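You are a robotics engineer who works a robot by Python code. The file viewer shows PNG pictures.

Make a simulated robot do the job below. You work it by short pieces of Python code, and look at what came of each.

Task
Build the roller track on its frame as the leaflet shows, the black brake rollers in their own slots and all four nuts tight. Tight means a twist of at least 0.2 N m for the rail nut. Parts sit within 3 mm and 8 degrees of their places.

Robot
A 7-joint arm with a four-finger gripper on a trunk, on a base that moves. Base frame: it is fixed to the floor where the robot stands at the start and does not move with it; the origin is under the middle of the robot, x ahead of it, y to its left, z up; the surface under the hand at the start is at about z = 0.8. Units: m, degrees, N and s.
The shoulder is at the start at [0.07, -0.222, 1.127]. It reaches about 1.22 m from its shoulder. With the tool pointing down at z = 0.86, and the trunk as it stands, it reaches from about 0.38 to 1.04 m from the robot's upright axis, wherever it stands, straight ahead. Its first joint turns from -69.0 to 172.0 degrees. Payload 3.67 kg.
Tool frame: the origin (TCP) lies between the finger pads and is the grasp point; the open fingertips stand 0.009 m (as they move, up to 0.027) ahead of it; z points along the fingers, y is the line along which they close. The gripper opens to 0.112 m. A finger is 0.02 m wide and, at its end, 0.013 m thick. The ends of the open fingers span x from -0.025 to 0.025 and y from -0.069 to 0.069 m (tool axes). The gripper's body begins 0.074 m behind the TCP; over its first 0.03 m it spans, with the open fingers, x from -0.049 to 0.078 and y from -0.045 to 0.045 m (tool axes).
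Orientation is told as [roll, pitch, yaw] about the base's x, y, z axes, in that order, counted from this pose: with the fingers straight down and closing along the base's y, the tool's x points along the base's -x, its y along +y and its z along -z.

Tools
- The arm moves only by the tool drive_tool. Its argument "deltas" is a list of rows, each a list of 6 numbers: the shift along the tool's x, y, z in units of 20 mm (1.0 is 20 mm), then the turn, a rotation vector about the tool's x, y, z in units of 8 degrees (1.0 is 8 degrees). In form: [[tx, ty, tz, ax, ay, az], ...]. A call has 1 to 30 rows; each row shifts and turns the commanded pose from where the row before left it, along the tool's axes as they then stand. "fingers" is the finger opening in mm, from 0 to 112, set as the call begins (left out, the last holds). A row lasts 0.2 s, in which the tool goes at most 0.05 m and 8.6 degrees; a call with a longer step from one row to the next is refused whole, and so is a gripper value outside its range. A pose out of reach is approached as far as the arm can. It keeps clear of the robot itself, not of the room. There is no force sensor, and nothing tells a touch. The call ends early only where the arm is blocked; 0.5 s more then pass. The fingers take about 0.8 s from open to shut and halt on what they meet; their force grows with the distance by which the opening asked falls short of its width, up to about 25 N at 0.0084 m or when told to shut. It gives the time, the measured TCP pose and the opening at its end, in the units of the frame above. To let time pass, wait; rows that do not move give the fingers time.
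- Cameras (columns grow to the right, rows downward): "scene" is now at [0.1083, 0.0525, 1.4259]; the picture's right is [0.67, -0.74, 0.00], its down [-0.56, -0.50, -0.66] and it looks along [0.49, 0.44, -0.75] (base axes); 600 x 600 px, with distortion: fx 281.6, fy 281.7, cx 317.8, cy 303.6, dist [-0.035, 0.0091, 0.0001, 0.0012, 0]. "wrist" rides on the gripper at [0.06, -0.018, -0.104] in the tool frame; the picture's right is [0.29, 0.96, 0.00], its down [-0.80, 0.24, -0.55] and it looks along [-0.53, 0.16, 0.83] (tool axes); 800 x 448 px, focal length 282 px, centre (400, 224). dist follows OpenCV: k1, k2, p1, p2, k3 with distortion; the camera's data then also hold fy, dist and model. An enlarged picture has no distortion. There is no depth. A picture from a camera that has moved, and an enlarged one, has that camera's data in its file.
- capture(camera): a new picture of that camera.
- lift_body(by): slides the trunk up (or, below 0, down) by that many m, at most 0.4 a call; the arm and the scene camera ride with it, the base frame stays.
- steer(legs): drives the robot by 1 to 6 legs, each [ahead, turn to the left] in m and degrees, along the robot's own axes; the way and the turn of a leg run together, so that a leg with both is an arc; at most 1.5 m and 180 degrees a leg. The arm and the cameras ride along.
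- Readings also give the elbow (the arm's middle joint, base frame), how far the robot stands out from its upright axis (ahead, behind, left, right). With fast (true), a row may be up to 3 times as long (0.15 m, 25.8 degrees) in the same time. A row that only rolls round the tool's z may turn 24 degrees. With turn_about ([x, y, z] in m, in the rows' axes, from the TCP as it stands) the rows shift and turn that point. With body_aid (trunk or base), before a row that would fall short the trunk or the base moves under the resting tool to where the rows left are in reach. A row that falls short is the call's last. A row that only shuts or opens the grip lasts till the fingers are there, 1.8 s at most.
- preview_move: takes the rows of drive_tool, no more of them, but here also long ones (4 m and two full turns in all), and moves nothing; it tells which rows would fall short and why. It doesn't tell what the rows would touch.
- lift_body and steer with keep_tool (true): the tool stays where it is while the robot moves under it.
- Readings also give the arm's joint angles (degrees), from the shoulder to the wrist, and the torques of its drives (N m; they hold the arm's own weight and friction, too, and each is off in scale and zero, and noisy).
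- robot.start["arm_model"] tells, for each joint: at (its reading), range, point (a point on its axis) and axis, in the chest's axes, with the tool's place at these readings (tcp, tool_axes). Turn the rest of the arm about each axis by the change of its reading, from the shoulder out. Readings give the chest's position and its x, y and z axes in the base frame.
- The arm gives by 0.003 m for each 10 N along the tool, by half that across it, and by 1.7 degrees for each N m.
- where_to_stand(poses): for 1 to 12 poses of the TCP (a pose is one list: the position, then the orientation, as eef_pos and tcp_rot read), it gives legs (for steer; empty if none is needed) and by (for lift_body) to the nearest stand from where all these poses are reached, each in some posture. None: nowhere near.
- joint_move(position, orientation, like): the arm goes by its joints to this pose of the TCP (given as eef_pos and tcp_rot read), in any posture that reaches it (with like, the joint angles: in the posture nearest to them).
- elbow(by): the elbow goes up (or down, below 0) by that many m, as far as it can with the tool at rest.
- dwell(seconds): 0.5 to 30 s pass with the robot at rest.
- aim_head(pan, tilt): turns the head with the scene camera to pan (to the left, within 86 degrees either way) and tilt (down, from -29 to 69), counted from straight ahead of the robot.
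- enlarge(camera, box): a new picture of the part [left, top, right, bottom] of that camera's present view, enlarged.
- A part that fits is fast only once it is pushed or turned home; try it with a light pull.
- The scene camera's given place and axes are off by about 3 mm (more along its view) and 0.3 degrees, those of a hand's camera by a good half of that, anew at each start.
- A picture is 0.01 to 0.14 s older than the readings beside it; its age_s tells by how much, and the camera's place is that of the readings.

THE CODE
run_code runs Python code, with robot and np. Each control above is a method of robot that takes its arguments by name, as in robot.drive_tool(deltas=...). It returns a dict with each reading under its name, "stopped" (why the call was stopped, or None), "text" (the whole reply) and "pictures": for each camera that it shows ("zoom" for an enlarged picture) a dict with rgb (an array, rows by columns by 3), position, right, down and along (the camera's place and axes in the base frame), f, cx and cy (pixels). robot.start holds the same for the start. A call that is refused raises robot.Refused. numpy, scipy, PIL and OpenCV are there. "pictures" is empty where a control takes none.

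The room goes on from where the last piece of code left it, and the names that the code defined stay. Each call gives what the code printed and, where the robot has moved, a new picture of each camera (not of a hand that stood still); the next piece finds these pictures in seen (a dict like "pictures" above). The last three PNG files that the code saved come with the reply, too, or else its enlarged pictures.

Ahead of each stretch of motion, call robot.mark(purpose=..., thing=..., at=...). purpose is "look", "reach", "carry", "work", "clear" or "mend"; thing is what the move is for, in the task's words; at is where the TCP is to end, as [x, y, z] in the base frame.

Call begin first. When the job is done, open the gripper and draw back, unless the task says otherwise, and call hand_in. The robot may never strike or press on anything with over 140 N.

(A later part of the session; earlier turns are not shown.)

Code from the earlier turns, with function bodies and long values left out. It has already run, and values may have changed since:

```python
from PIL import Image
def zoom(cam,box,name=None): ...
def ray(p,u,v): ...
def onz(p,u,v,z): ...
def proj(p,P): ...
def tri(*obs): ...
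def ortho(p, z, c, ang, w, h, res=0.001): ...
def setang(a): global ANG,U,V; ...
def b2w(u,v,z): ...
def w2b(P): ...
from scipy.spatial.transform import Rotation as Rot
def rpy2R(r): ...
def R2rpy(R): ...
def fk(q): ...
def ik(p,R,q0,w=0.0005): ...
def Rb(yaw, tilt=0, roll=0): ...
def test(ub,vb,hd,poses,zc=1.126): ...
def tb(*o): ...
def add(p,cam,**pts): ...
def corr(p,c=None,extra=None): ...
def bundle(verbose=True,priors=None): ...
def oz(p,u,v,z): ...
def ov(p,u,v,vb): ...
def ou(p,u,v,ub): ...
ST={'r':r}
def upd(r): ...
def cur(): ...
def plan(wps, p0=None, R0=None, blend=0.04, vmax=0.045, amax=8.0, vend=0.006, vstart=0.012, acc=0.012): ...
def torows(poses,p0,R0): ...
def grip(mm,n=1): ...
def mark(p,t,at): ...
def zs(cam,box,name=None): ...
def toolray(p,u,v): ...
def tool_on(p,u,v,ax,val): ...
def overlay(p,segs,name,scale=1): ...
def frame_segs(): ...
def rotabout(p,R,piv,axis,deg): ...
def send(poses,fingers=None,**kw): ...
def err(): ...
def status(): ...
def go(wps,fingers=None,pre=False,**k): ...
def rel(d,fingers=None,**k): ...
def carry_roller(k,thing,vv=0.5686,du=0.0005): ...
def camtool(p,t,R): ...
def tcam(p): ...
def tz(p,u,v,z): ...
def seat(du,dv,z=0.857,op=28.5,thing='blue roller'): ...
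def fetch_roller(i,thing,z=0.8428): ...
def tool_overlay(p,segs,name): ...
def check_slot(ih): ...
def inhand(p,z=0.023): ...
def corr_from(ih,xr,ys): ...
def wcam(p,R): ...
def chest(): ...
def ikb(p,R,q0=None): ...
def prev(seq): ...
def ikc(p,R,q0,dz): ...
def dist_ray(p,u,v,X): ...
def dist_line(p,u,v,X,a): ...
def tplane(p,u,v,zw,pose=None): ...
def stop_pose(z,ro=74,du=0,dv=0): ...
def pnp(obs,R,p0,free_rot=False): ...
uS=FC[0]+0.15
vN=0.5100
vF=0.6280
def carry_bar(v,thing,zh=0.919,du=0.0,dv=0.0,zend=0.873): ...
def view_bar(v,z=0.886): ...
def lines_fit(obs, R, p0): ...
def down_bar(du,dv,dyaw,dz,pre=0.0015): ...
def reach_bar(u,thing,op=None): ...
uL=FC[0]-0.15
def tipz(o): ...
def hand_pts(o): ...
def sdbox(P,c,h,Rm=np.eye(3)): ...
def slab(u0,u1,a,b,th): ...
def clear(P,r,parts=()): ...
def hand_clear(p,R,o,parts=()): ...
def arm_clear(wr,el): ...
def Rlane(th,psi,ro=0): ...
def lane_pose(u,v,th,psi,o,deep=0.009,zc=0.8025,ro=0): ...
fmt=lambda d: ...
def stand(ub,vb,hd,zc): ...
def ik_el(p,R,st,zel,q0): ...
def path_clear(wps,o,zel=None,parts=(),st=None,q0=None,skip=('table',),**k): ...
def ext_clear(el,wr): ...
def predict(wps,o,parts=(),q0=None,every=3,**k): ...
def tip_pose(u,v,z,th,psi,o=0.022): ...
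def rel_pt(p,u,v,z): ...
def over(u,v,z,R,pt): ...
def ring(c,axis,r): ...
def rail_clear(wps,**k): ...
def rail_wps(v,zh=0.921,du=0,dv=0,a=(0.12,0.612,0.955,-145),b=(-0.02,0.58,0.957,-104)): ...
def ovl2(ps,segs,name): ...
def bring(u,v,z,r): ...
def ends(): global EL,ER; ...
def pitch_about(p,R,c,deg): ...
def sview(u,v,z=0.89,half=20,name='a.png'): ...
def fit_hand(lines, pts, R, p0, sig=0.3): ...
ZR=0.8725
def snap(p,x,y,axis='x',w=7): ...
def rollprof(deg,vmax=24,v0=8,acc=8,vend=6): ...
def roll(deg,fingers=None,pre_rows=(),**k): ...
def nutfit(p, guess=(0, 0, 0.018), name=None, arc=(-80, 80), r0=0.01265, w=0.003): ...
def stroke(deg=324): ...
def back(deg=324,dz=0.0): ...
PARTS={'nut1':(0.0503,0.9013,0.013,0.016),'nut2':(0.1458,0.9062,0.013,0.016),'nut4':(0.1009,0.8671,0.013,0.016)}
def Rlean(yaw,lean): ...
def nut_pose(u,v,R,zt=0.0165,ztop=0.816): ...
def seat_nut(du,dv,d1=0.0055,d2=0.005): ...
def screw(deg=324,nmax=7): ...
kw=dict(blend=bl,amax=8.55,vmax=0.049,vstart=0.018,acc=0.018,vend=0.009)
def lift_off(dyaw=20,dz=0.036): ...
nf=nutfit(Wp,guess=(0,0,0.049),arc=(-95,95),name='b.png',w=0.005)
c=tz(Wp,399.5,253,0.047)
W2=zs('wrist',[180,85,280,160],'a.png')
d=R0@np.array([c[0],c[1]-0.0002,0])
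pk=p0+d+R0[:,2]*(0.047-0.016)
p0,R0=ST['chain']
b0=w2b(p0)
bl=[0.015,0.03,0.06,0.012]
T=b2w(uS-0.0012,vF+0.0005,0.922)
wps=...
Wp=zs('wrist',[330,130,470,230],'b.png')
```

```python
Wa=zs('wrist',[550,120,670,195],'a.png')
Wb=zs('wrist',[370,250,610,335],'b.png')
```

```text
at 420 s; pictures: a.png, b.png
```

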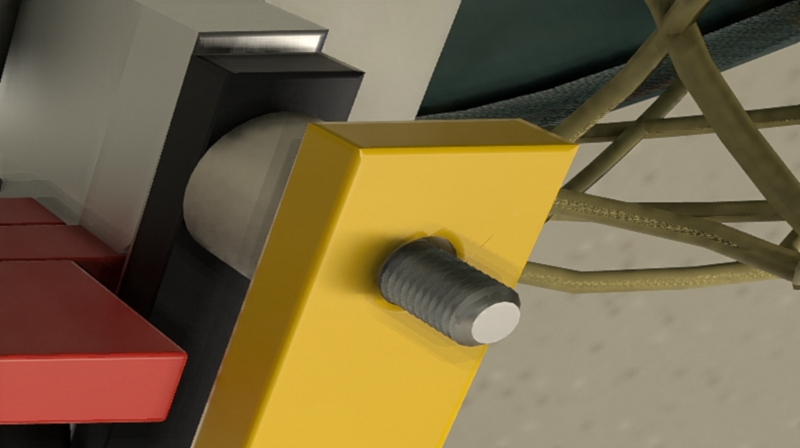

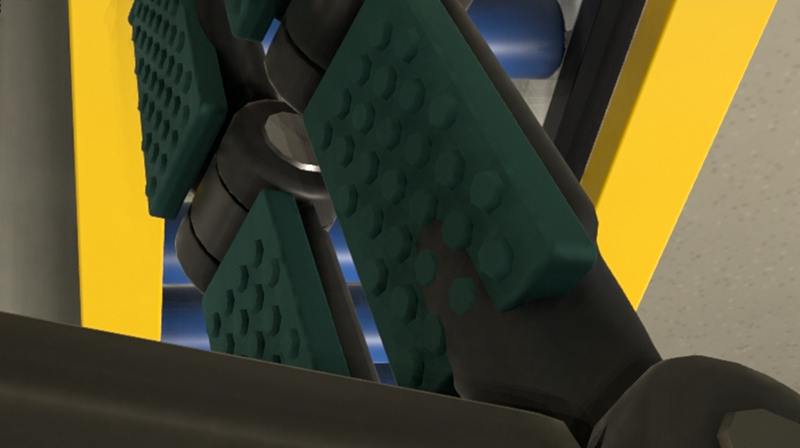

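```python
t0,R0=ST['chain']; sh=-0.0003
lines=[(Wb,*snap(Wb,70,3),'v',vF+0.01+sh,ZR),(Wb,*snap(Wb,80,320),'v',vF+0.01+sh,ZR),(Wb,*snap(Wb,161,330),'v',vF-0.01+sh,ZR),(Wp,*snap(Wp,355,385),'v',vF+0.01+sh,ZR),
 (Wb,*snap(Wb,775,3),'v',vN-0.01+sh,ZR),(Wb,*snap(Wb,641,305),'v',vN-0.01+sh,ZR),(Wp,*snap(Wp,400,85,'y'),'u',uS+0.012,ZR)]
pts=[(Wa,496,322,(uS,vN,0.8845)),(Wa,359,149,(uS+0.0122,vN+0.01+sh,ZR)),(Wa,578,145,(uS+0.0122,vN-0.01+sh,ZR)),(Wp,506,84,(uS+0.012,vF-0.01+sh,ZR))]
t,Rr=fit_hand(lines,pts,R0,t0)
for zt in (0.017,0.018):
    c=tz(Wp,407,288,zt); print(c,'nut top',w2b(t+Rr@c).round(4),'bottom',w2b(t+Rr@(c+[0,0,0.016])).round(4),'stud',uS,vF)
```

```text
res [-0.1  0.2  0.1 -0.1 -0.  -0.  -0.1  0.3  0.1  0.  -0.1  0.  -0.  -0.2 -0.1] x [ 1.03  1.67 -1.88 -0.12 -0.07  0.17]
[-0.      0.0001  0.017 ] nut top [-0.0644  0.6301  0.9031] bottom [-0.0644  0.63    0.8871] stud -0.06420000000000001 0.628
[-0.0005  0.0002  0.018 ] nut top [-0.0649  0.6301  0.9021] bottom [-0.0649  0.63    0.8861] stud -0.06420000000000001 0.628
at 420 s; pictures: none, as the robot has not moved
```

```python
def seat_nut(du,dv,d1=0.0055,d2=0.005):
    p0,R0=ST['chain']; tq0=np.array(ST['r']['joint torques']); e0=err()[2]
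    go([(p0+b2w(du,dv,-0.0003),R0),(p0+b2w(du,dv,-d1),R0)],vend=0.0015,vstart=0.001,acc=0.0005,vmax=0.0017,blend=0.0001)
    tq=np.array(ST['r']['joint torques']); print((tq-tq0).round(1),round(err()[2]-e0,1))
    if tq[0]-tq0[0]>-3.0:
        rel((0,0,-d2),vend=0.001,vstart=0.0015,acc=0.0006,vmax=0.002)
        tq=np.array(ST['r']['joint torques']); print((tq-tq0).round(1),round(err()[2]-e0,1))
seat_nut(0.0001,-0.002,0.006,0.0048)
Wp2=zs('wrist',[330,130,470,230],'b.png')
Wa2=zs('wrist',[560,120,680,195],'a.png')
```

```text
t 421.3 b [-0.0658  0.6272  0.916 ] rpy [-0.   0.2 72.4] err [-0.5  0.7 -0.  -0.1 -0.2  0.3] open 0.0231 q [  98   56   82  126   93   86 -160] 
[-1.9  0.3 -1.9  0.3 -0.2 -0.  -0.1] 0.5
t 422.4 b [-0.0645  0.6273  0.9116] rpy [ 0.1  0.2 72.2] err [ 0.8  0.8  0.4 -0.2 -0.2  0.2] open 0.0231 q [  98   56   81  126   93   86 -160] 
[-0.6  3.6 -1.1 -1.6 -1.   0.7 -0.1] 0.9
at 422 s; pictures: scene, wrist, b.png, a.png
```

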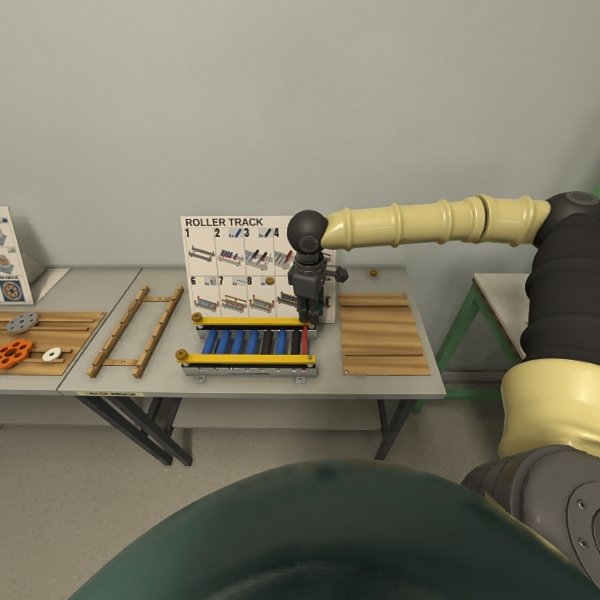

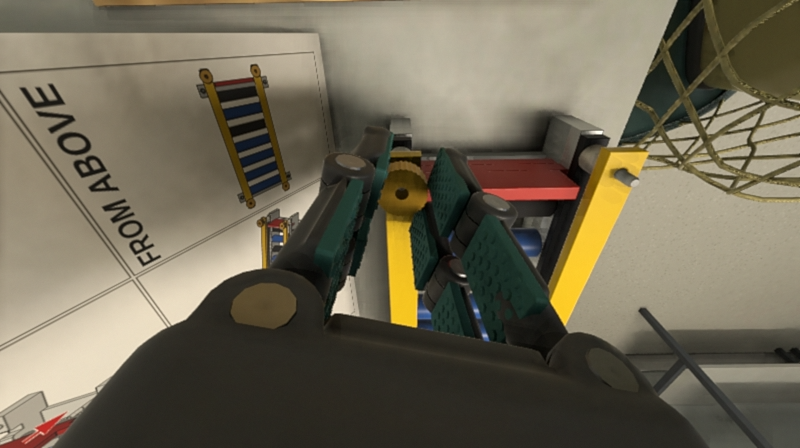

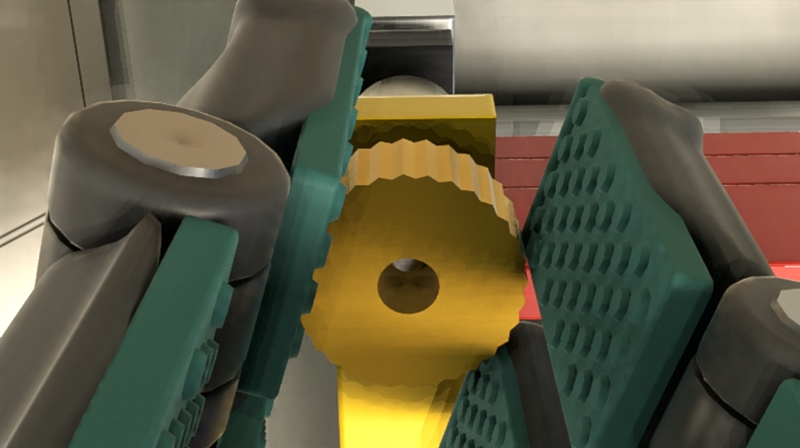

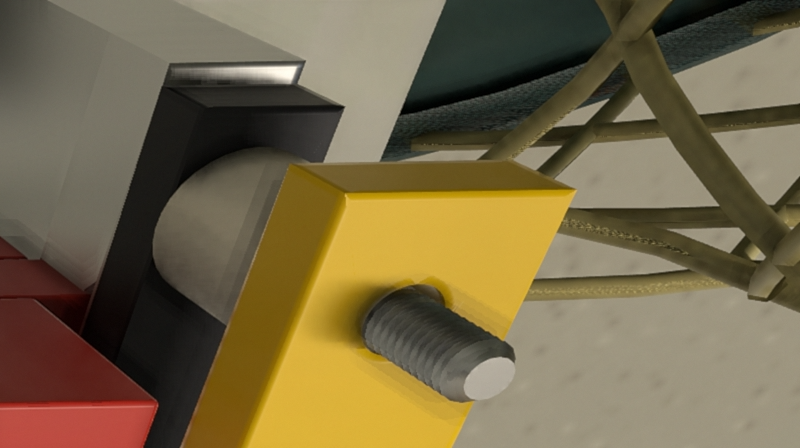

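```python
def back(deg=324,dz=0.0):
    pre=[[0]*6]+([[0,0,dz/0.02,0,0,-0.75]] if dz else [])
    r=roll(-deg+(6 if dz else 0),fingers=32,pre_rows=pre,v0=14 if dz else 8)
    W=zs('wrist',[330,130,470,230])
    try: print('  nut',nutfit(W,arc=(-95,95)))
    except Exception as e: print('  nofit')
    return W
mark('work','knurled nut',ST['chain'][0]-[0,0,0.004])
r=screw(324,6)
Wq1=zs('wrist',[362,158,442,222],'b.png')
```

```text
t 426.2 b [-0.0653  0.6271  0.91  ] rpy [  0.3   0.1 108.6] err [-0.   0.6 -1.2 -0.3 -0.2  0.5] open 0.0231 q [100  56  78 126  93  84 164] 
  j7 torque -0.16 34.29
t 431.1 b [-0.0626  0.6294  0.9093] rpy [-0.1  0.2 72.4] err [ 2.7  2.9 -1.   0.  -0.2  0.5] open 0.0322 q [  98   56   81  126   92   86 -160] 
  nut (array([-0.0013,  0.0015,  0.0165]), 103, np.float64(0.58))
t 435.2 b [-0.0642  0.627   0.9095] rpy [  0.2  -0.1 108.6] err [ 1.1  0.5 -0.8 -0.2  0.   0.7] open 0.0231 q [102  56  76 126  93  83 163] 
  j7 torque -0.26 q7 163.2 stopped None
t 439.5 b [-0.0626  0.6285  0.9091] rpy [-0.   0.1 72.4] err [ 2.7  2.  -0.3 -0.  -0.1  0.4] open 0.0315 q [  99   56   80  126   93   85 -161] 
  nut (array([-0.0019,  0.0021,  0.0169]), 109, np.float64(0.67))
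t 443.6 b [-0.065   0.6278  0.9078] rpy [  0.2  -0.1 108.4] err [ 0.3  1.3 -1.6 -0.2  0.   0.4] open 0.0236 q [103  56  76 126  94  83 163] 
  j7 torque -0.31 q7 163.4 stopped None
t 447.9 b [-0.0645  0.6277  0.9083] rpy [ 0.1  0.2 72.8] err [ 0.8  1.2 -0.2 -0.2 -0.2  0.7] open 0.0316 q [  99   56   80  126   92   85 -161] 
  nut (array([0.    , 0.0007, 0.0155]), 101, np.float64(0.63))
t 452.1 b [-0.0652  0.6277  0.9079] rpy [  0.2   0.1 108.8] err [ 0.1  1.2 -0.6 -0.2 -0.2  0.8] open 0.0237 q [103  55  76 126  94  83 163] 
  j7 torque -0.16 q7 163.0 stopped None
t 456.4 b [-0.0638  0.6284  0.9061] rpy [ 0.1  0.1 72.8] err [ 1.5  1.9 -1.5 -0.1 -0.1  0.7] open 0.0317 q [  97   56   81  126   91   85 -161] 
  nut (array([-0.0018,  0.0017,  0.0166]), 106, np.float64(0.66))
t 460.6 b [-0.0654  0.6274  0.9081] rpy [  0.1  -0.1 109.4] err [-0.1  0.9  0.5 -0.1  0.1  1.4] open 0.0236 q [100  56  78 126  93  84 163] 
  j7 torque 0.38 q7 162.6 stopped None
[33.6, -3.07, 15.74, 0.49, 0.11, 0.76, 0.38] [-0.1  0.9  0.5 -0.1  0.1  1.4] [0.41 0.61 1.18]
at 461 s; pictures: scene, wrist, a.png, b.png
```

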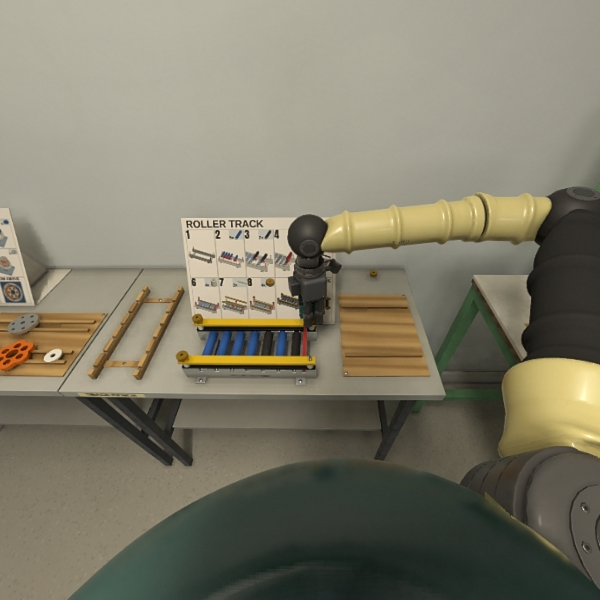

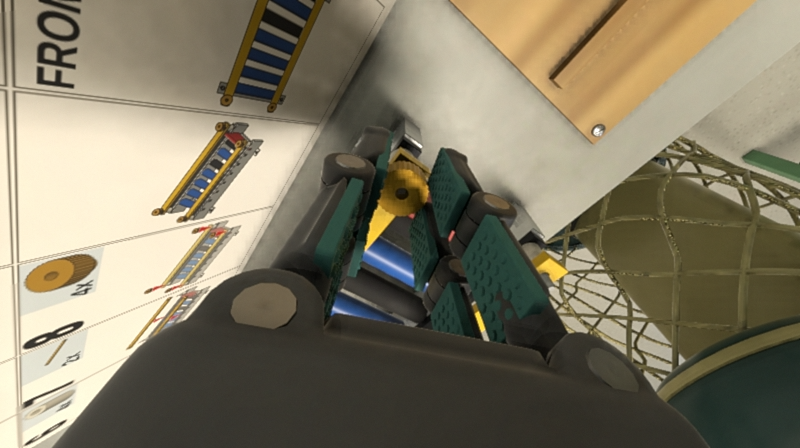

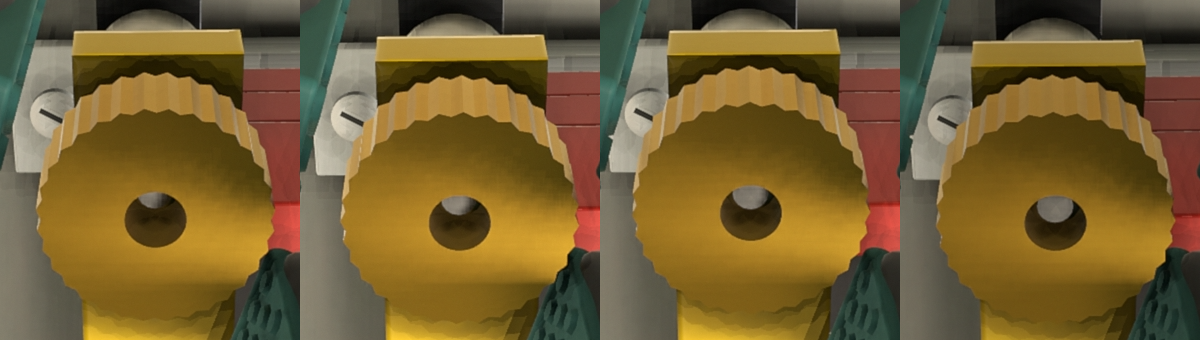

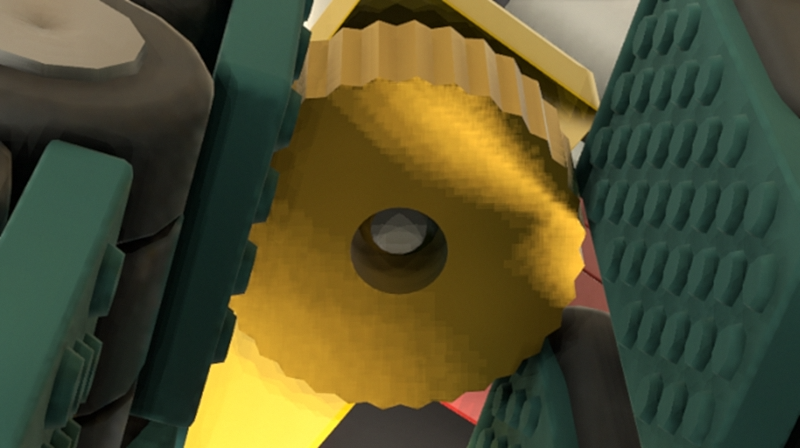

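```python
p0,R0=ST['chain']; b0=w2b(p0)
u,v=0.1459,0.9066
Rk=Rlean(-90,3.5); ph=nut_pose(u-0.0005,v-0.003,Rk,zt=0.049); pk=nut_pose(u,v,Rk,0.016)
wps=[(b2w(b0[0],b0[1],0.945),Rb(128)),(b2w(0.13,0.66,0.95),Rb(190)),(b2w(0.148,0.875,0.90),Rlean(-97,3.5)),(ph,Rk)]
bl=[0.015,0.06,0.025]
kw=dict(blend=bl,amax=8.4,vmax=0.045,vstart=0.014,acc=0.014,vend=0.005)
print(len(plan(wps,*ST['chain'],**kw)))
q=predict(wps,0.033,list(PARTS.items()),every=2,**kw)
go(wps,pre=True,**kw)
```

```text
23
0 [-0.07  0.63  0.91] [100  56  78 126  93  84 162] 0.0 [0.41 0.61 1.18] {'leaf': 60, 'board': 84, 'base': 87, 'sR': 105}
2 [-0.07  0.63  0.94] [102  56  80 126  95  86 149] 0.0 [0.41 0.61 1.19] {'leaf': 70, 'board': 102, 'sR': 107, 'base': 110}
4 [-0.03  0.63  0.95] [102  60  80 127  96  87 129] 0.0 [0.45 0.58 1.19] {'leaf': 70, 'board': 100, 'sR': 107, 'base': 118}
6 [0.02 0.64 0.95] [103  67  80 128  95  89 107] 0.0 [0.5  0.55 1.18] {'leaf': 66, 'board': 99, 'shelf': 105, 'base': 118}
8 [0.08 0.65 0.95] [103  73  80 129  95  90  85] 0.0 [0.54 0.51 1.17] {'leaf': 78, 'shelf': 92, 'board': 100, 'base': 128}
10 [0.12 0.67 0.95] [103  78  81 128  94  91  63] 0.0 [0.56 0.48 1.16] {'shelf': 91, 'board': 100, 'leaf': 101, 'tray': 144}
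12 [0.13 0.71 0.94] [102  77  80 123  93  90  42] 0.0 [0.56 0.48 1.16] {'leaf': 82, 'board': 91, 'shelf': 93, 'base': 143}
14 [0.14 0.75 0.93] [101  75  79 116  91  89  22] 0.0 [0.55 0.5  1.16] {'leaf': 58, 'board': 79, 'shelf': 97, 'nut2': 134}
16 [0.14 0.8  0.92] [100  73  79 110  90  87   1] 0.0 [0.53 0.52 1.16] {'leaf': 48, 'board': 68, 'nut2': 94, 'shelf': 102}
18 [0.15 0.85 0.91] [ 99  70  79 103  90  85 -19] 0.0 [0.52 0.53 1.16] {'leaf': 54, 'board': 57, 'wall': 59, 'nut2': 67}
20 [0.15 0.89 0.88] [ 97  67  78  97  89  82 -35] 0.0 [0.5  0.55 1.15] {'wall': 24, 'a_wall': 32, 'nut2': 37, 'board': 48}
22 [0.15 0.9  0.86] [ 96  66  78  95  89  80 -39] 0.0 [0.49 0.56 1.15] {'wall': 15, 'a_wall': 21, 'nut2': 22, 'board': 51}
23 every row is in reach
at 461 s; pictures: scene, wrist
```

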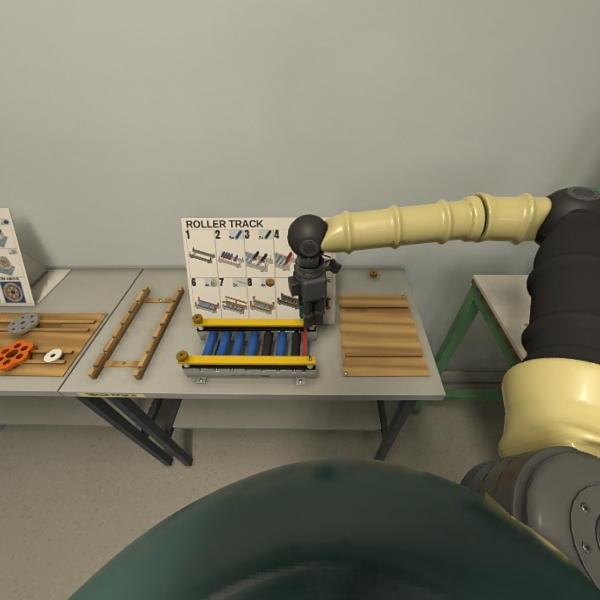

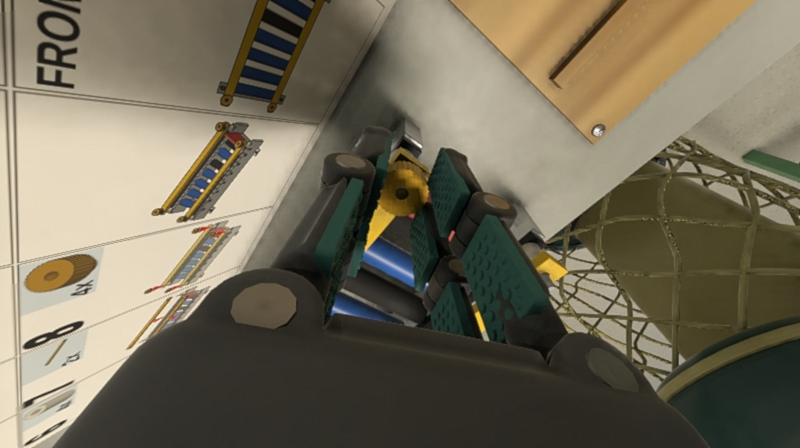

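```python
mark('clear','knurled nut',wps[0][0])
grip(33)
mark('reach','knurled nut',pk)
go(wps,**kw)
A=sview(uS,vF,0.875)
Wp=zs('wrist',[330,110,470,210],'b.png')
```

```text
t 461.4 b [-0.0631  0.6286  0.9076] rpy [  0.4   0.4 108.8] err [ 2.2  2.1 -0.  -0.3 -0.5  0.8] open 0.0324 q [100  56  78 126  93  84 163] 
t 466.4 b [0.1451 0.903  0.8657] rpy [  3.4  -0.1 -89.4] err [-0.3  2.4  0.8 -0.1 -0.1  0.5] open 0.0324 q [ 96  66  77  94  89  80 -40]
at 466 s; pictures: scene, wrist, a.png, b.png
```

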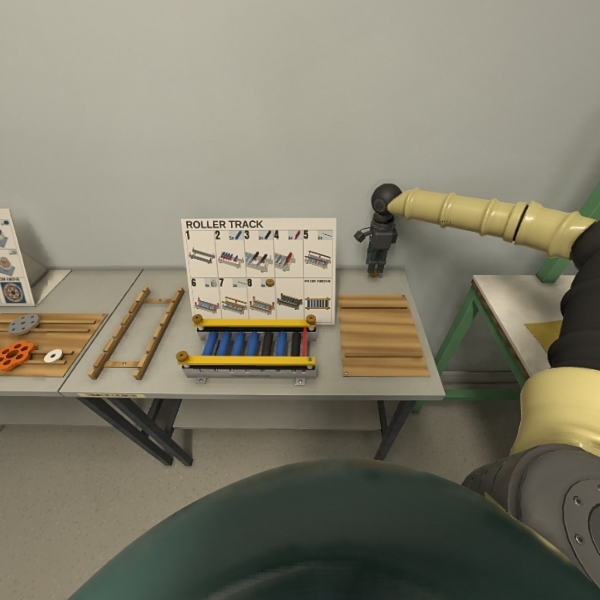

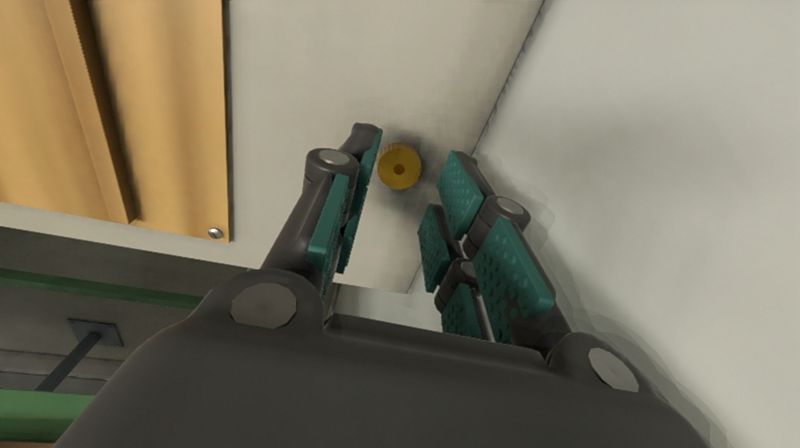

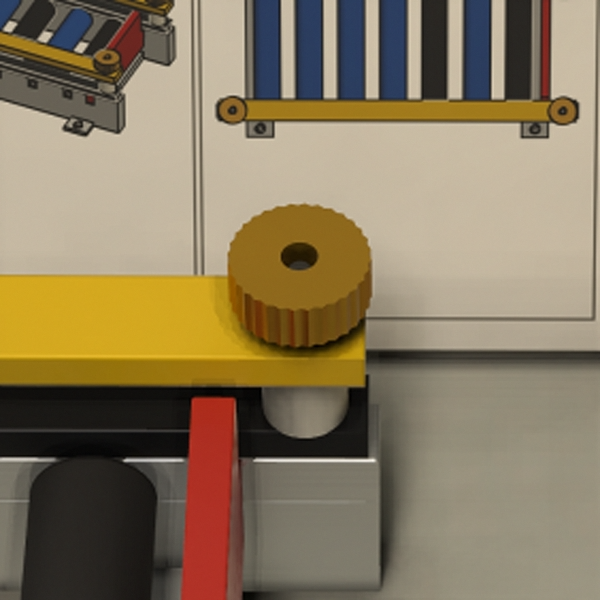

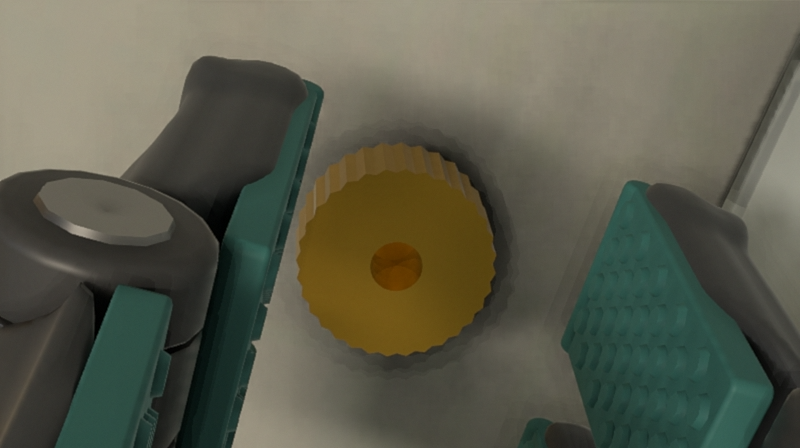

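```python
c=tz(Wp,396.5,266.5,0.049); print(c)
p0,R0=ST['chain']; d=R0@np.array([c[0],c[1]-0.0002,0])
pk=p0+d+R0[:,2]*(0.049-0.016)
print(fmt(hand_clear(pk+b2w(0,0.002,0),R0,0.033,[])))
go([(p0+d+R0[:,2]*0.012,R0),(pk,R0)],vmax=0.012,vstart=0.006,vend=0.003,acc=0.004,blend=0.006)
print(ST['r']['joint torques'])
grip(14)
print(ST['r']['joint torques'])
Wp=zs('wrist',[330,130,470,230],'b.png')
p0,R0=ST['chain']; b0=w2b(p0)
T=b2w(uS-0.0012,vN-0.001,0.9215)
wps=[(b2w(b0[0],b0[1]-0.006,0.865),R0),(b2w(0.14,0.82,0.905),Rlean(-68,1.5)),(b2w(0.08,0.64,0.94),Rb(10)),(T+b2w(0.008,0.006,0.022),Rb(84)),(T,Rb(90))]
bl=[0.015,0.04,0.06,0.012]
kw=dict(blend=bl,amax=8.4,vmax=0.042,vstart=0.008,vend=0.004)
q=predict(wps,0.024,[],every=2,**kw)
go(wps,pre=True,**kw)
```

```text
[-0.0009 -0.001   0.049 ]
{'table': 4, 'wall': 12, 'board': 49, 'leaf': 97}
t 467.7 b [0.1462 0.9064 0.832 ] rpy [  3.6  -0.1 -89.6] err [-0.1  5.   0.1  0.1 -0.1  0.5] open 0.0324 q [ 94  65  75  94  88  77 -40] 
[35.22, -4.1, 20.24, 1.15, -0.01, -0.1, -0.15]
t 468.3 b [0.1445 0.9066 0.8321] rpy [  3.5  -0.2 -89.6] err [-1.7  5.1  0.2  0.  -0.2  0.4] open 0.0239 q [ 94  65  75  94  88  77 -40] 
[34.88, -5.17, 20.45, 0.02, 0.0, -0.04, -0.1]
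0 [0.15 0.9  0.84] [ 95  66  75  95  88  78 -39] 0.0 [0.49 0.56 1.14] {'wall': 15, 'a_wall': 21, 'board': 51, 'leaf': 92}
2 [0.14 0.88 0.87] [ 97  68  76  99  89  81 -42] 0.0 [0.5  0.55 1.15] {'wall': 35, 'board': 38, 'a_wall': 42, 'leaf': 66}
4 [0.14 0.82 0.9 ] [100  71  77 106  91  85 -54] 0.0 [0.52 0.53 1.16] {'board': 54, 'leaf': 63, 'wall': 84, 'a_wall': 92}
6 [0.13 0.78 0.91] [101  72  78 112  91  86 -67] 0.0 [0.53 0.52 1.16] {'board': 64, 'leaf': 75, 'shelf': 100, 'a_leaf': 108}
8 [0.11 0.74 0.92] [101  73  78 117  92  87 -79] 0.0 [0.54 0.51 1.16] {'board': 71, 'leaf': 72, 'shelf': 96, 'base': 118}
10 [0.1  0.7  0.93] [102  74  78 122  92  88 -92] 0.0 [0.54 0.51 1.16] {'leaf': 77, 'board': 79, 'shelf': 94, 'base': 118}
12 [0.09 0.67 0.94] [ 102   74   79  127   93   89 -104] 0.0 [0.54 0.51 1.16] {'leaf': 75, 'board': 87, 'shelf': 92, 'base': 122}
14 [0.07 0.63 0.94] [ 103   73   80  131   94   89 -115] 0.0 [0.54 0.51 1.17] {'shelf': 91, 'board': 92, 'leaf': 92, 'base': 122}
16 [0.04 0.6  0.94] [ 103   70   80  134   94   88 -126] 0.0 [0.51 0.53 1.17] {'board': 93, 'shelf': 97, 'leaf': 105, 'base': 127}
18 [0.01 0.57 0.94] [ 102   66   81  136   95   88 -137] 0.0 [0.49 0.56 1.18] {'board': 94, 'shelf': 108, 'leaf': 121, 'base': 136}
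20 [-0.02  0.55  0.94] [ 102   61   81  138   95   87 -147] 0.0 [0.46 0.58 1.19] {'board': 96, 'shelf': 127, 'leaf': 148, 'base': 156}
22 [-0.05  0.52  0.94] [ 101   56   82  139   95   86 -158] 0.0 [0.42 0.6  1.19] {'board': 106, 'shelf': 154, 'leaf': 177, 'base': 180}
24 [-0.06  0.51  0.92] [ 100   55   81  140   93   85 -162] 0.0 [0.4  0.61 1.18] {'board': 97, 'shelf': 170, 'leaf': 176, 'base': 177}
25 [-0.07  0.51  0.92] [ 100   54   81  140   93   85 -163] 0.0 [0.4  0.61 1.18] {'board': 95, 'shelf': 172, 'leaf': 176, 'base': 177}
26 every row is in reach
at 468 s; pictures: scene, wrist, b.png
```

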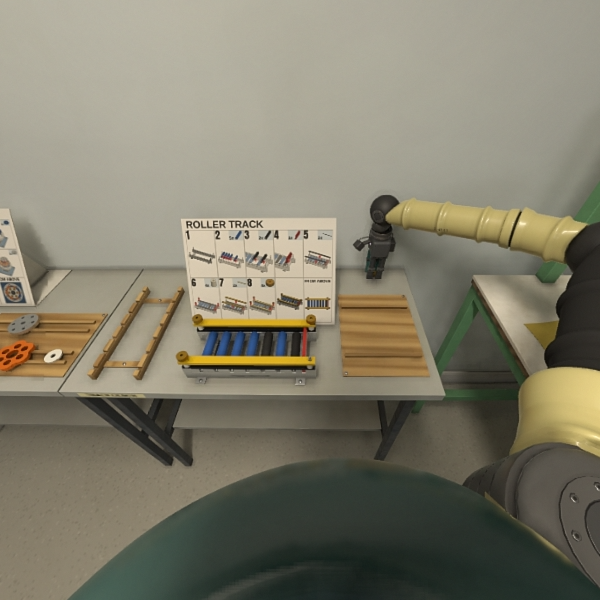

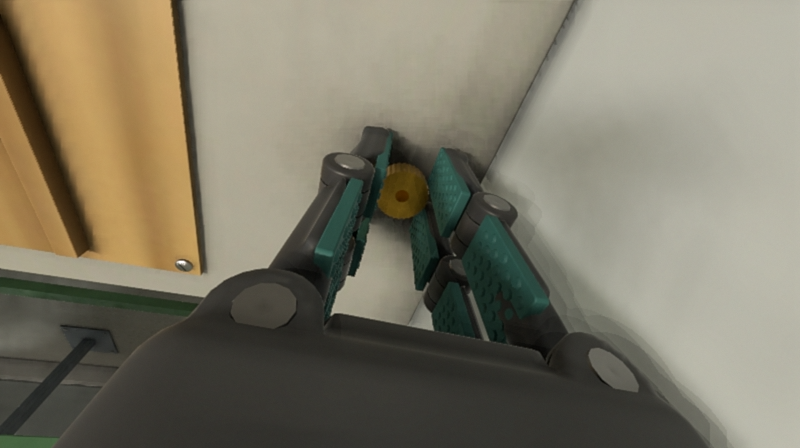

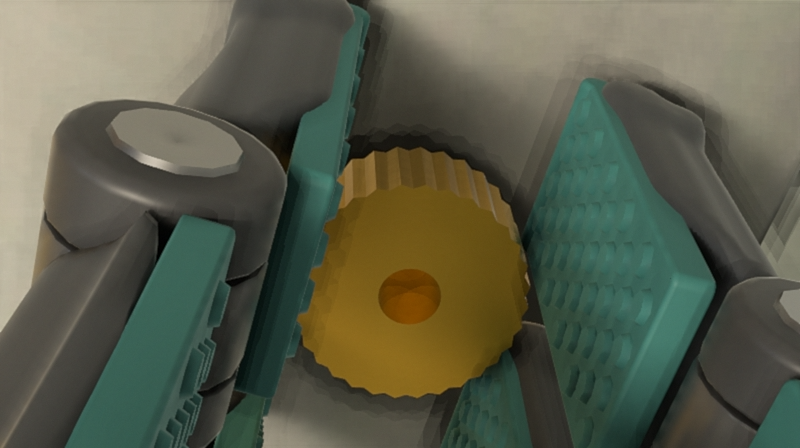

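```python
T=b2w(uS-0.0012,vN-0.001,0.920)
wps=[(b2w(b0[0],b0[1]-0.006,0.865),R0),(b2w(0.14,0.82,0.905),Rlean(-68,1.5)),(b2w(0.08,0.64,0.94),Rb(10)),(T+b2w(0.008,0.006,0.022),Rb(83)),(T,Rb(88))]
mark('carry','knurled nut',T-[0,0,0.011])
go(wps,**kw)
print(ST['r']['joint torques'])
A=sview(uS,vN)
Wp=zs('wrist',[330,130,470,230],'b.png')
```

```text
t 474.0 b [-0.0629  0.5085  0.9204] rpy [ 0.1  0.3 88.6] err [ 2.5 -0.5  0.4 -0.1 -0.3  0.6] open 0.0239 q [  98   55   82  140   92   86 -162] 
[30.08, -4.67, 14.86, 0.72, 0.08, -0.04, -0.12]
at 474 s; pictures: scene, wrist, a.png, b.png
```

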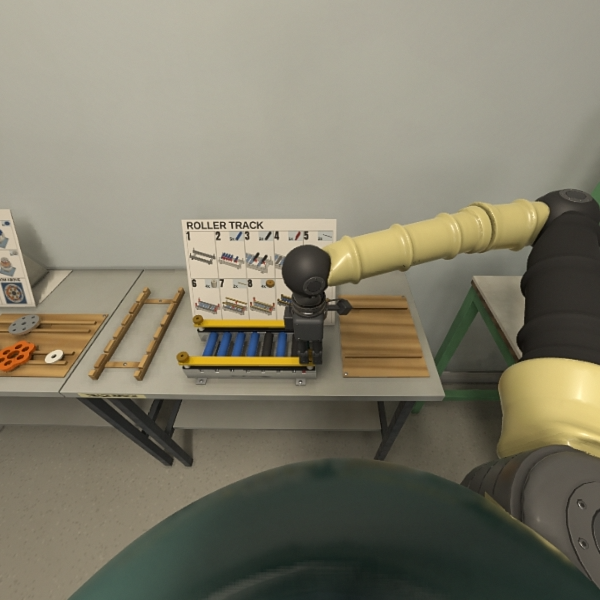

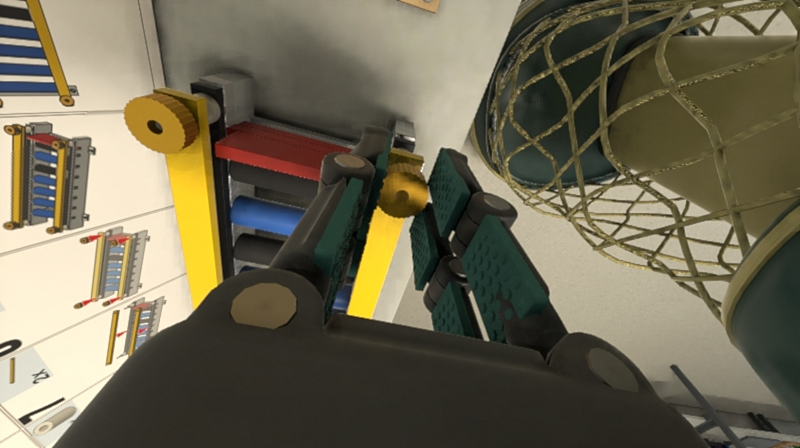

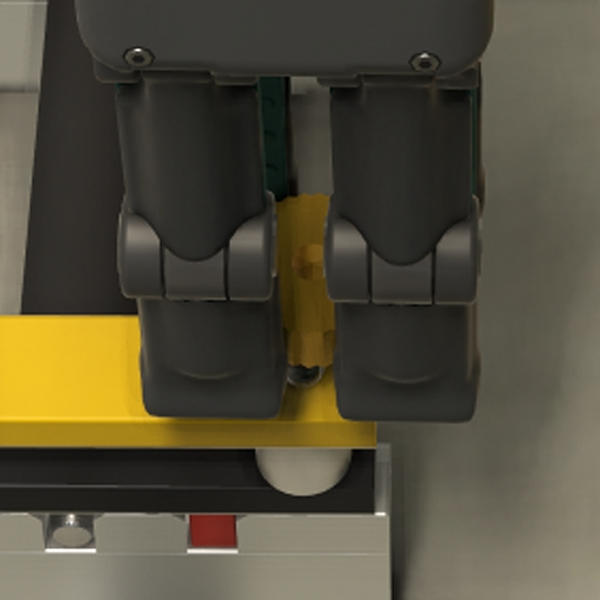

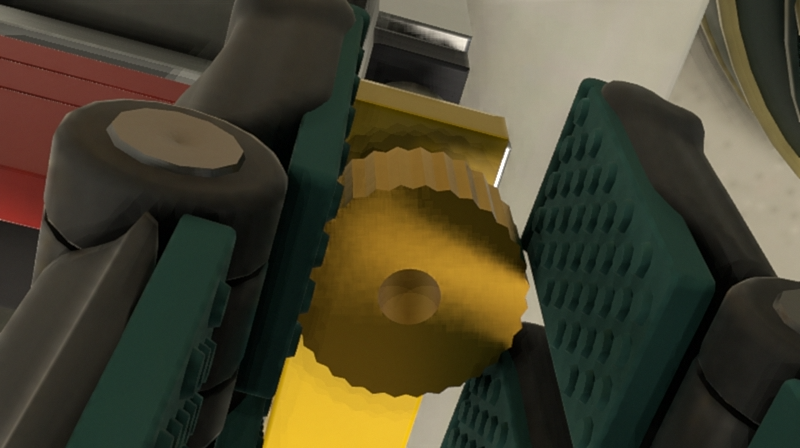

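```python
Wa=zs('wrist',[110,75,240,165],'a.png')
Wb=zs('wrist',[160,220,420,325],'b.png')
```

```text
at 474 s; pictures: a.png, b.png
```

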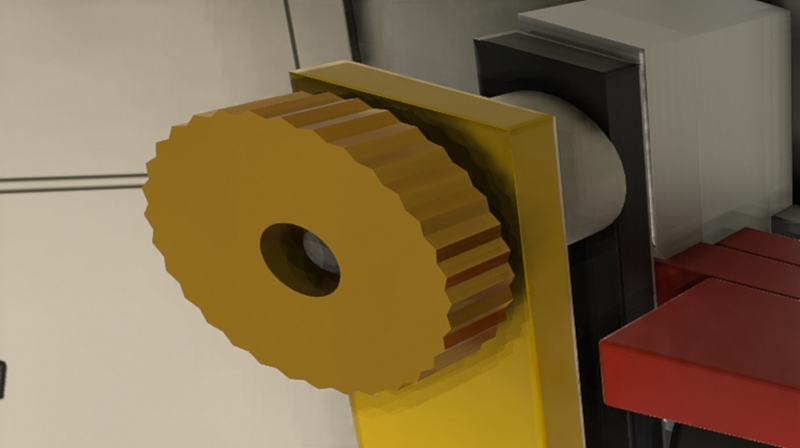

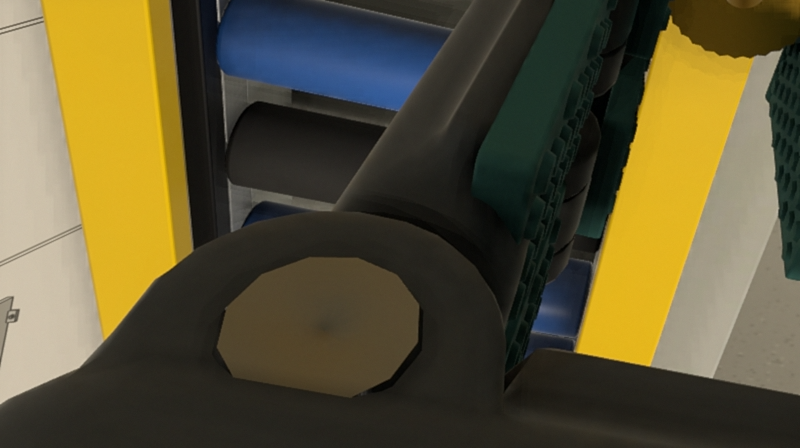

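```python
t0,R0=ST['chain']; sh=-0.0003
lines=[(Wb,*snap(Wb,45,3),'v',vF+0.01,ZR),(Wb,*snap(Wb,103,335),'v',vF+0.01,ZR),(Wb,*snap(Wb,751,65),'v',vN-0.01+sh,ZR),(Wb,*snap(Wb,654,360),'v',vN-0.01+sh,ZR),(Wb,*snap(Wb,578,348),'v',vN+0.01+sh,ZR),
 (Wp,*snap(Wp,420,400),'v',vN-0.01+sh,ZR),(Wp,*snap(Wp,370,102,'y'),'u',uS+0.0122,ZR)]
pts=[(Wa,300,259.5,(uS,vF,0.8885)),(Wa,290,73,(uS+0.012,vF+0.01,ZR)),(Wa,511,130,(uS+0.012,vF-0.01,ZR)),(Wp,511,141,(uS+0.0122,vN-0.01+sh,ZR))]
t,Rr=fit_hand(lines,pts,R0,t0)
for zt in (0.0145,0.0155):
    c=tz(Wp,409.5,296.5,zt); print(c,'nut top',w2b(t+Rr@c).round(4),'bottom',w2b(t+Rr@(c+[0,0,0.016])).round(4),'stud',uS,vN)
print('scene: spacer',oz(A,304,465,0.8465),'rail corner',oz(A,376,422,ZR),'nut',oz(A,313,262,0.903),'gap mid',oz(A,311,400,0.892))
```

```text
res [ 0.5 -0.3 -0.  -0.1  0.6 -0.1  0.1  0.3  0.4 -0.3 -0.2 -0.1 -0.4 -0.  -0.4] x [ 4.56  1.32 -2.32  0.04  0.27  0.56]
[0.0003 0.0003 0.0145] nut top [-0.0606  0.5101  0.9032] bottom [-0.0606  0.5101  0.8872] stud -0.06420000000000001 0.51
[-0.0002  0.0004  0.0155] nut top [-0.0611  0.5099  0.9022] bottom [-0.0612  0.5099  0.8862] stud -0.06420000000000001 0.51
scene: spacer [-0.0642  0.5076  0.8465] rail corner [-0.0518  0.4994  0.8725] nut [-0.0617  0.5091  0.903 ] gap mid [-0.0618  0.4908  0.892 ]
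at 474 s; pictures: none, as the robot has not moved
```

```python
seat_nut(-0.0026,0.0,0.006,0.0048)
Wp2=zs('wrist',[330,130,470,230],'b.png')
A2=sview(uS,vN)
```

```text
t 475.8 b [-0.0648  0.51    0.9143] rpy [ 0.2  0.4 88.6] err [ 3.2  1.   0.3 -0.2 -0.4  0.5] open 0.0239 q [  98   54   81  140   92   85 -162] 
[ 1.5 -0.9 -0.1 -1.1 -0.   0.1 -0. ] -0.1
t 476.8 b [-0.0652  0.5089  0.9093] rpy [ 0.3  0.3 88.6] err [ 2.8 -0.1  0.1 -0.3 -0.3  0.6] open 0.0239 q [  98   54   81  140   91   85 -162] 
[-0.7 -1.7  0.  -0.2 -0.4 -0.3 -0. ] -0.3
at 477 s; pictures: scene, wrist, b.png, a.png
```

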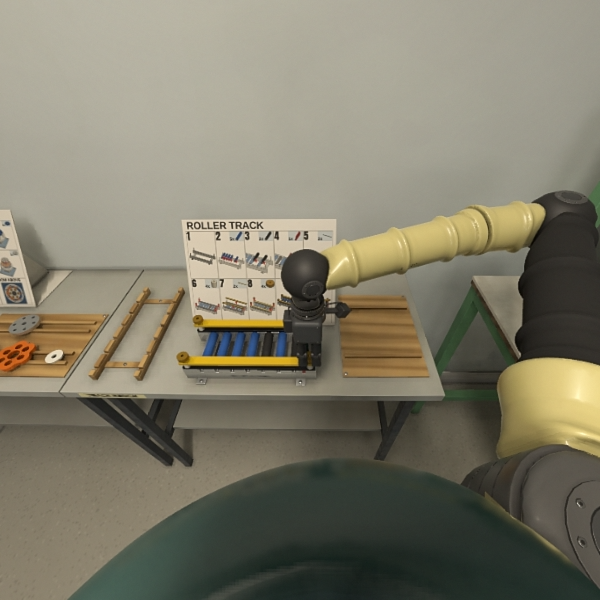

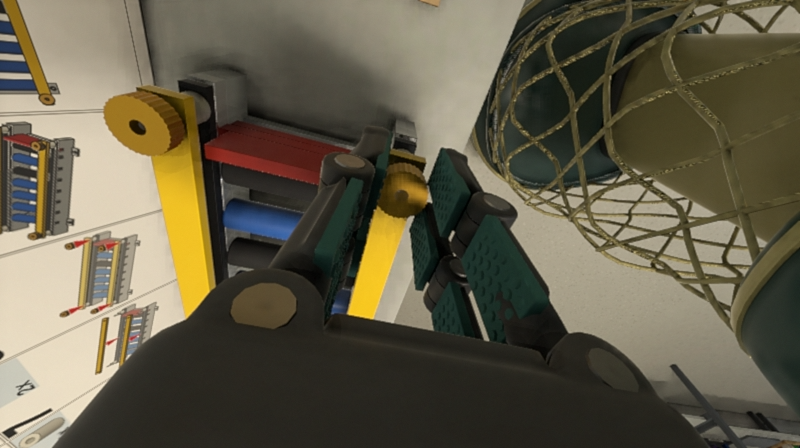

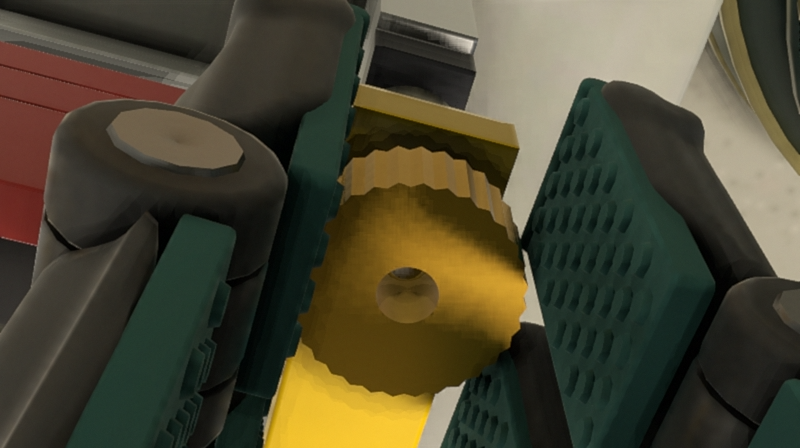

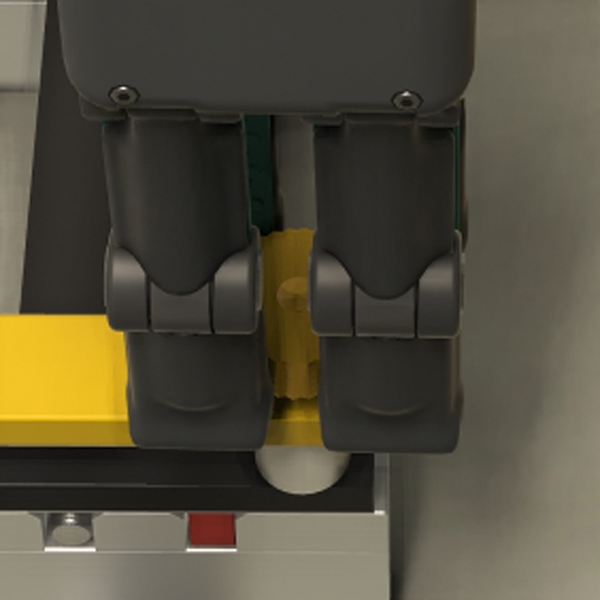

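```python
mark('work','knurled nut',ST['chain'][0]-[0,0,0.004])
deg=324; pics=[]
r=roll(deg-5,pre_rows=[[0,0,0.0009/0.02,0,0,0.625]],v0=12); print('  j7 torque',r['joint torques'][6],r['joint torques'][0])
for i in range(5):
    if r['stopped'] or (r['joint torques'][6]>0.22 and err()[5]>0.8): break
    pics.append(back(deg,0.0006))
    if ST['r']['stopped']: break
    r=stroke(deg)
Image.fromarray(np.hstack([w['rgb'][80:420,260:560] for w in pics]).astype(np.uint8)).save('a.png')
print(r['joint torques'],err().round(1),w2b(np.array(r['elbow'])).round(2))
Wq1=zs('wrist',[362,158,442,222],'b.png')
```

```text
t 480.7 b [-0.0642  0.509   0.909 ] rpy [  0.2   0.2 124.4] err [ 3.8  0.   0.7 -0.1 -0.3  0.3] open 0.0239 q [100  54  79 140  92  84 163] 
  j7 torque -0.15 29.51
t 484.9 b [-0.0633  0.5095  0.9072] rpy [-0.1  0.2 88.8] err [ 4.7  0.5 -0.5  0.1 -0.2  0.9] open 0.0317 q [  98   54   81  140   90   85 -162] 
  nut (array([0.0012, 0.0002, 0.0112]), 116, np.float64(0.59))
t 489.0 b [-0.0655  0.5101  0.9062] rpy [  0.4  -0.1 124.8] err [ 2.5  1.1 -1.5 -0.4 -0.1  0.9] open 0.0232 q [ 98  54  79 140  90  84 162] 
  j7 torque -0.03 q7 162.3 stopped None
t 493.3 b [-0.0653  0.5091  0.9072] rpy [-0.3  0.1 88.5] err [ 2.7  0.1  0.1  0.3 -0.1  0.6] open 0.0321 q [  99   54   79  140   90   84 -162] 
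  nut (array([0.0009, 0.0001, 0.013 ]), 113, np.float64(0.58))
t 497.4 b [-0.0649  0.5104  0.9066] rpy [  0.3   0.  124.7] err [ 3.1  1.4 -0.5 -0.2 -0.2  0.7] open 0.023 q [100  54  77 140  91  83 162] 
  j7 torque -0.07 q7 162.4 stopped None
t 501.6 b [-0.064   0.51    0.9062] rpy [ 0.1  0.2 89. ] err [ 4.   1.  -0.3 -0.1 -0.2  1. ] open 0.0323 q [  99   54   78  140   90   83 -162] 
  nut (array([0.0014, 0.0005, 0.0114]), 112, np.float64(0.6))
t 505.8 b [-0.0649  0.5097  0.9058] rpy [  0.3   0.  124.4] err [ 3.1  0.7 -0.7 -0.2 -0.2  0.4] open 0.0231 q [ 99  54  78 140  90  83 163] 
  j7 torque -0.18 q7 162.9 stopped None
t 510.1 b [-0.065   0.5108  0.9056] rpy [ 0.   0.3 89. ] err [ 3.   1.8 -0.3 -0.  -0.3  0.9] open 0.0317 q [  99   54   77  140   89   82 -162] 
  nut (array([ 0.0011, -0.0001,  0.0114]), 110, np.float64(0.6))
t 514.3 b [-0.0642  0.5104  0.9061] rpy [  0.2   0.  125.4] err [ 3.8  1.4  0.2 -0.2 -0.1  1.3] open 0.0235 q [ 98  54  78 140  89  83 162] 
  j7 torque 0.3 q7 162.0 stopped None
[29.78, -4.45, 14.09, 0.19, -0.16, 0.42, 0.3] [ 3.8  1.4  0.2 -0.2 -0.1  1.3] [0.4  0.62 1.19]
at 514 s; pictures: scene, wrist, a.png, b.png
```

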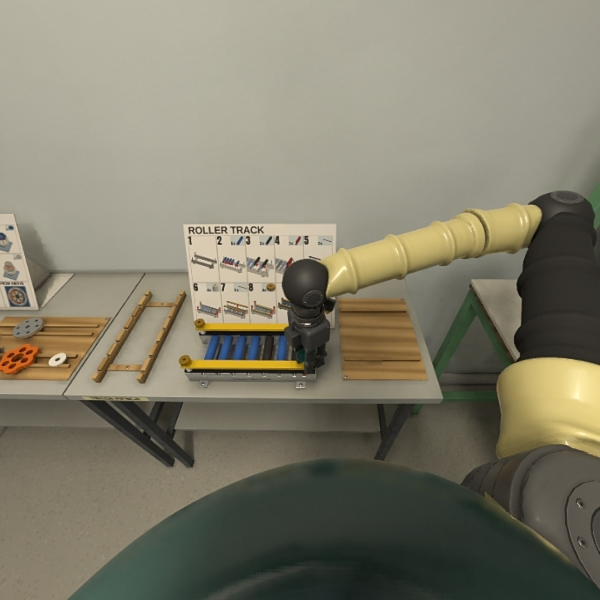

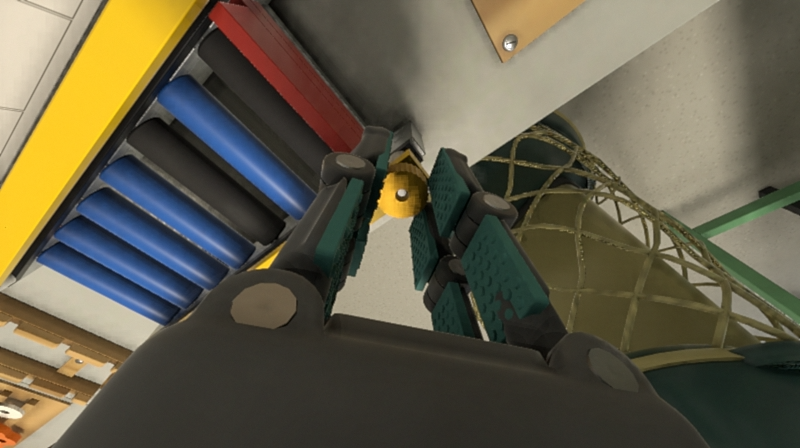

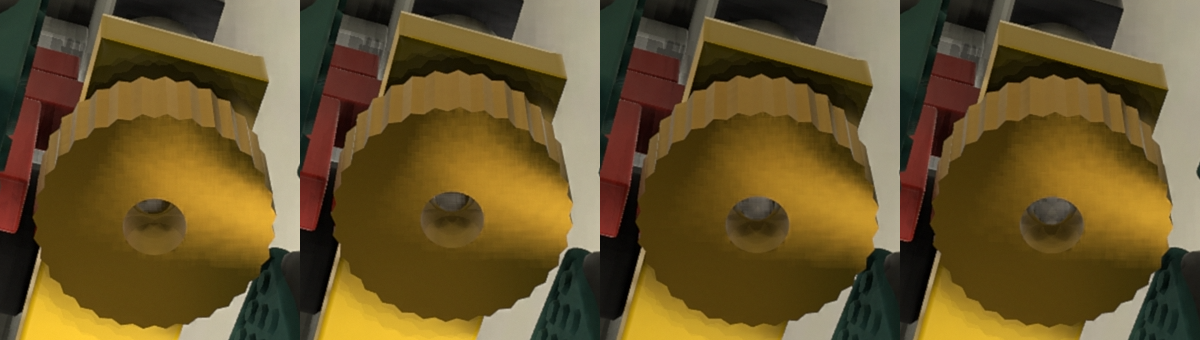

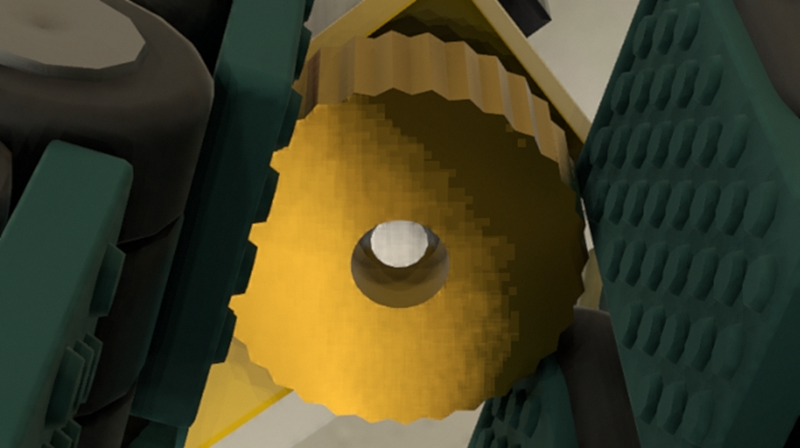

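```python
Wq0=Wq1
r=roll(5,vmax=2.5,v0=2.5,vend=2.5); print(r['joint torques'], r['joint angles'])
Wq1=zs('wrist',[362,158,442,222])
Image.fromarray(np.vstack([Wq0['rgb'],Wq1['rgb']]).astype(np.uint8)).save('a.png')
```

```text
t 514.9 b [-0.0641  0.5104  0.9061] rpy [  0.2   0.  120.8] err [ 3.9  1.4  0.2 -0.2 -0.1  1.7] open 0.0235 q [ 98  54  78 140  89  83 166] 
[29.58, -4.03, 14.17, 0.45, 0.09, 0.34, 0.22] [97.8, 54.1, 78.0, 139.6, 88.9, 82.9, 166.5]
at 515 s; pictures: scene, wrist, a.png
```

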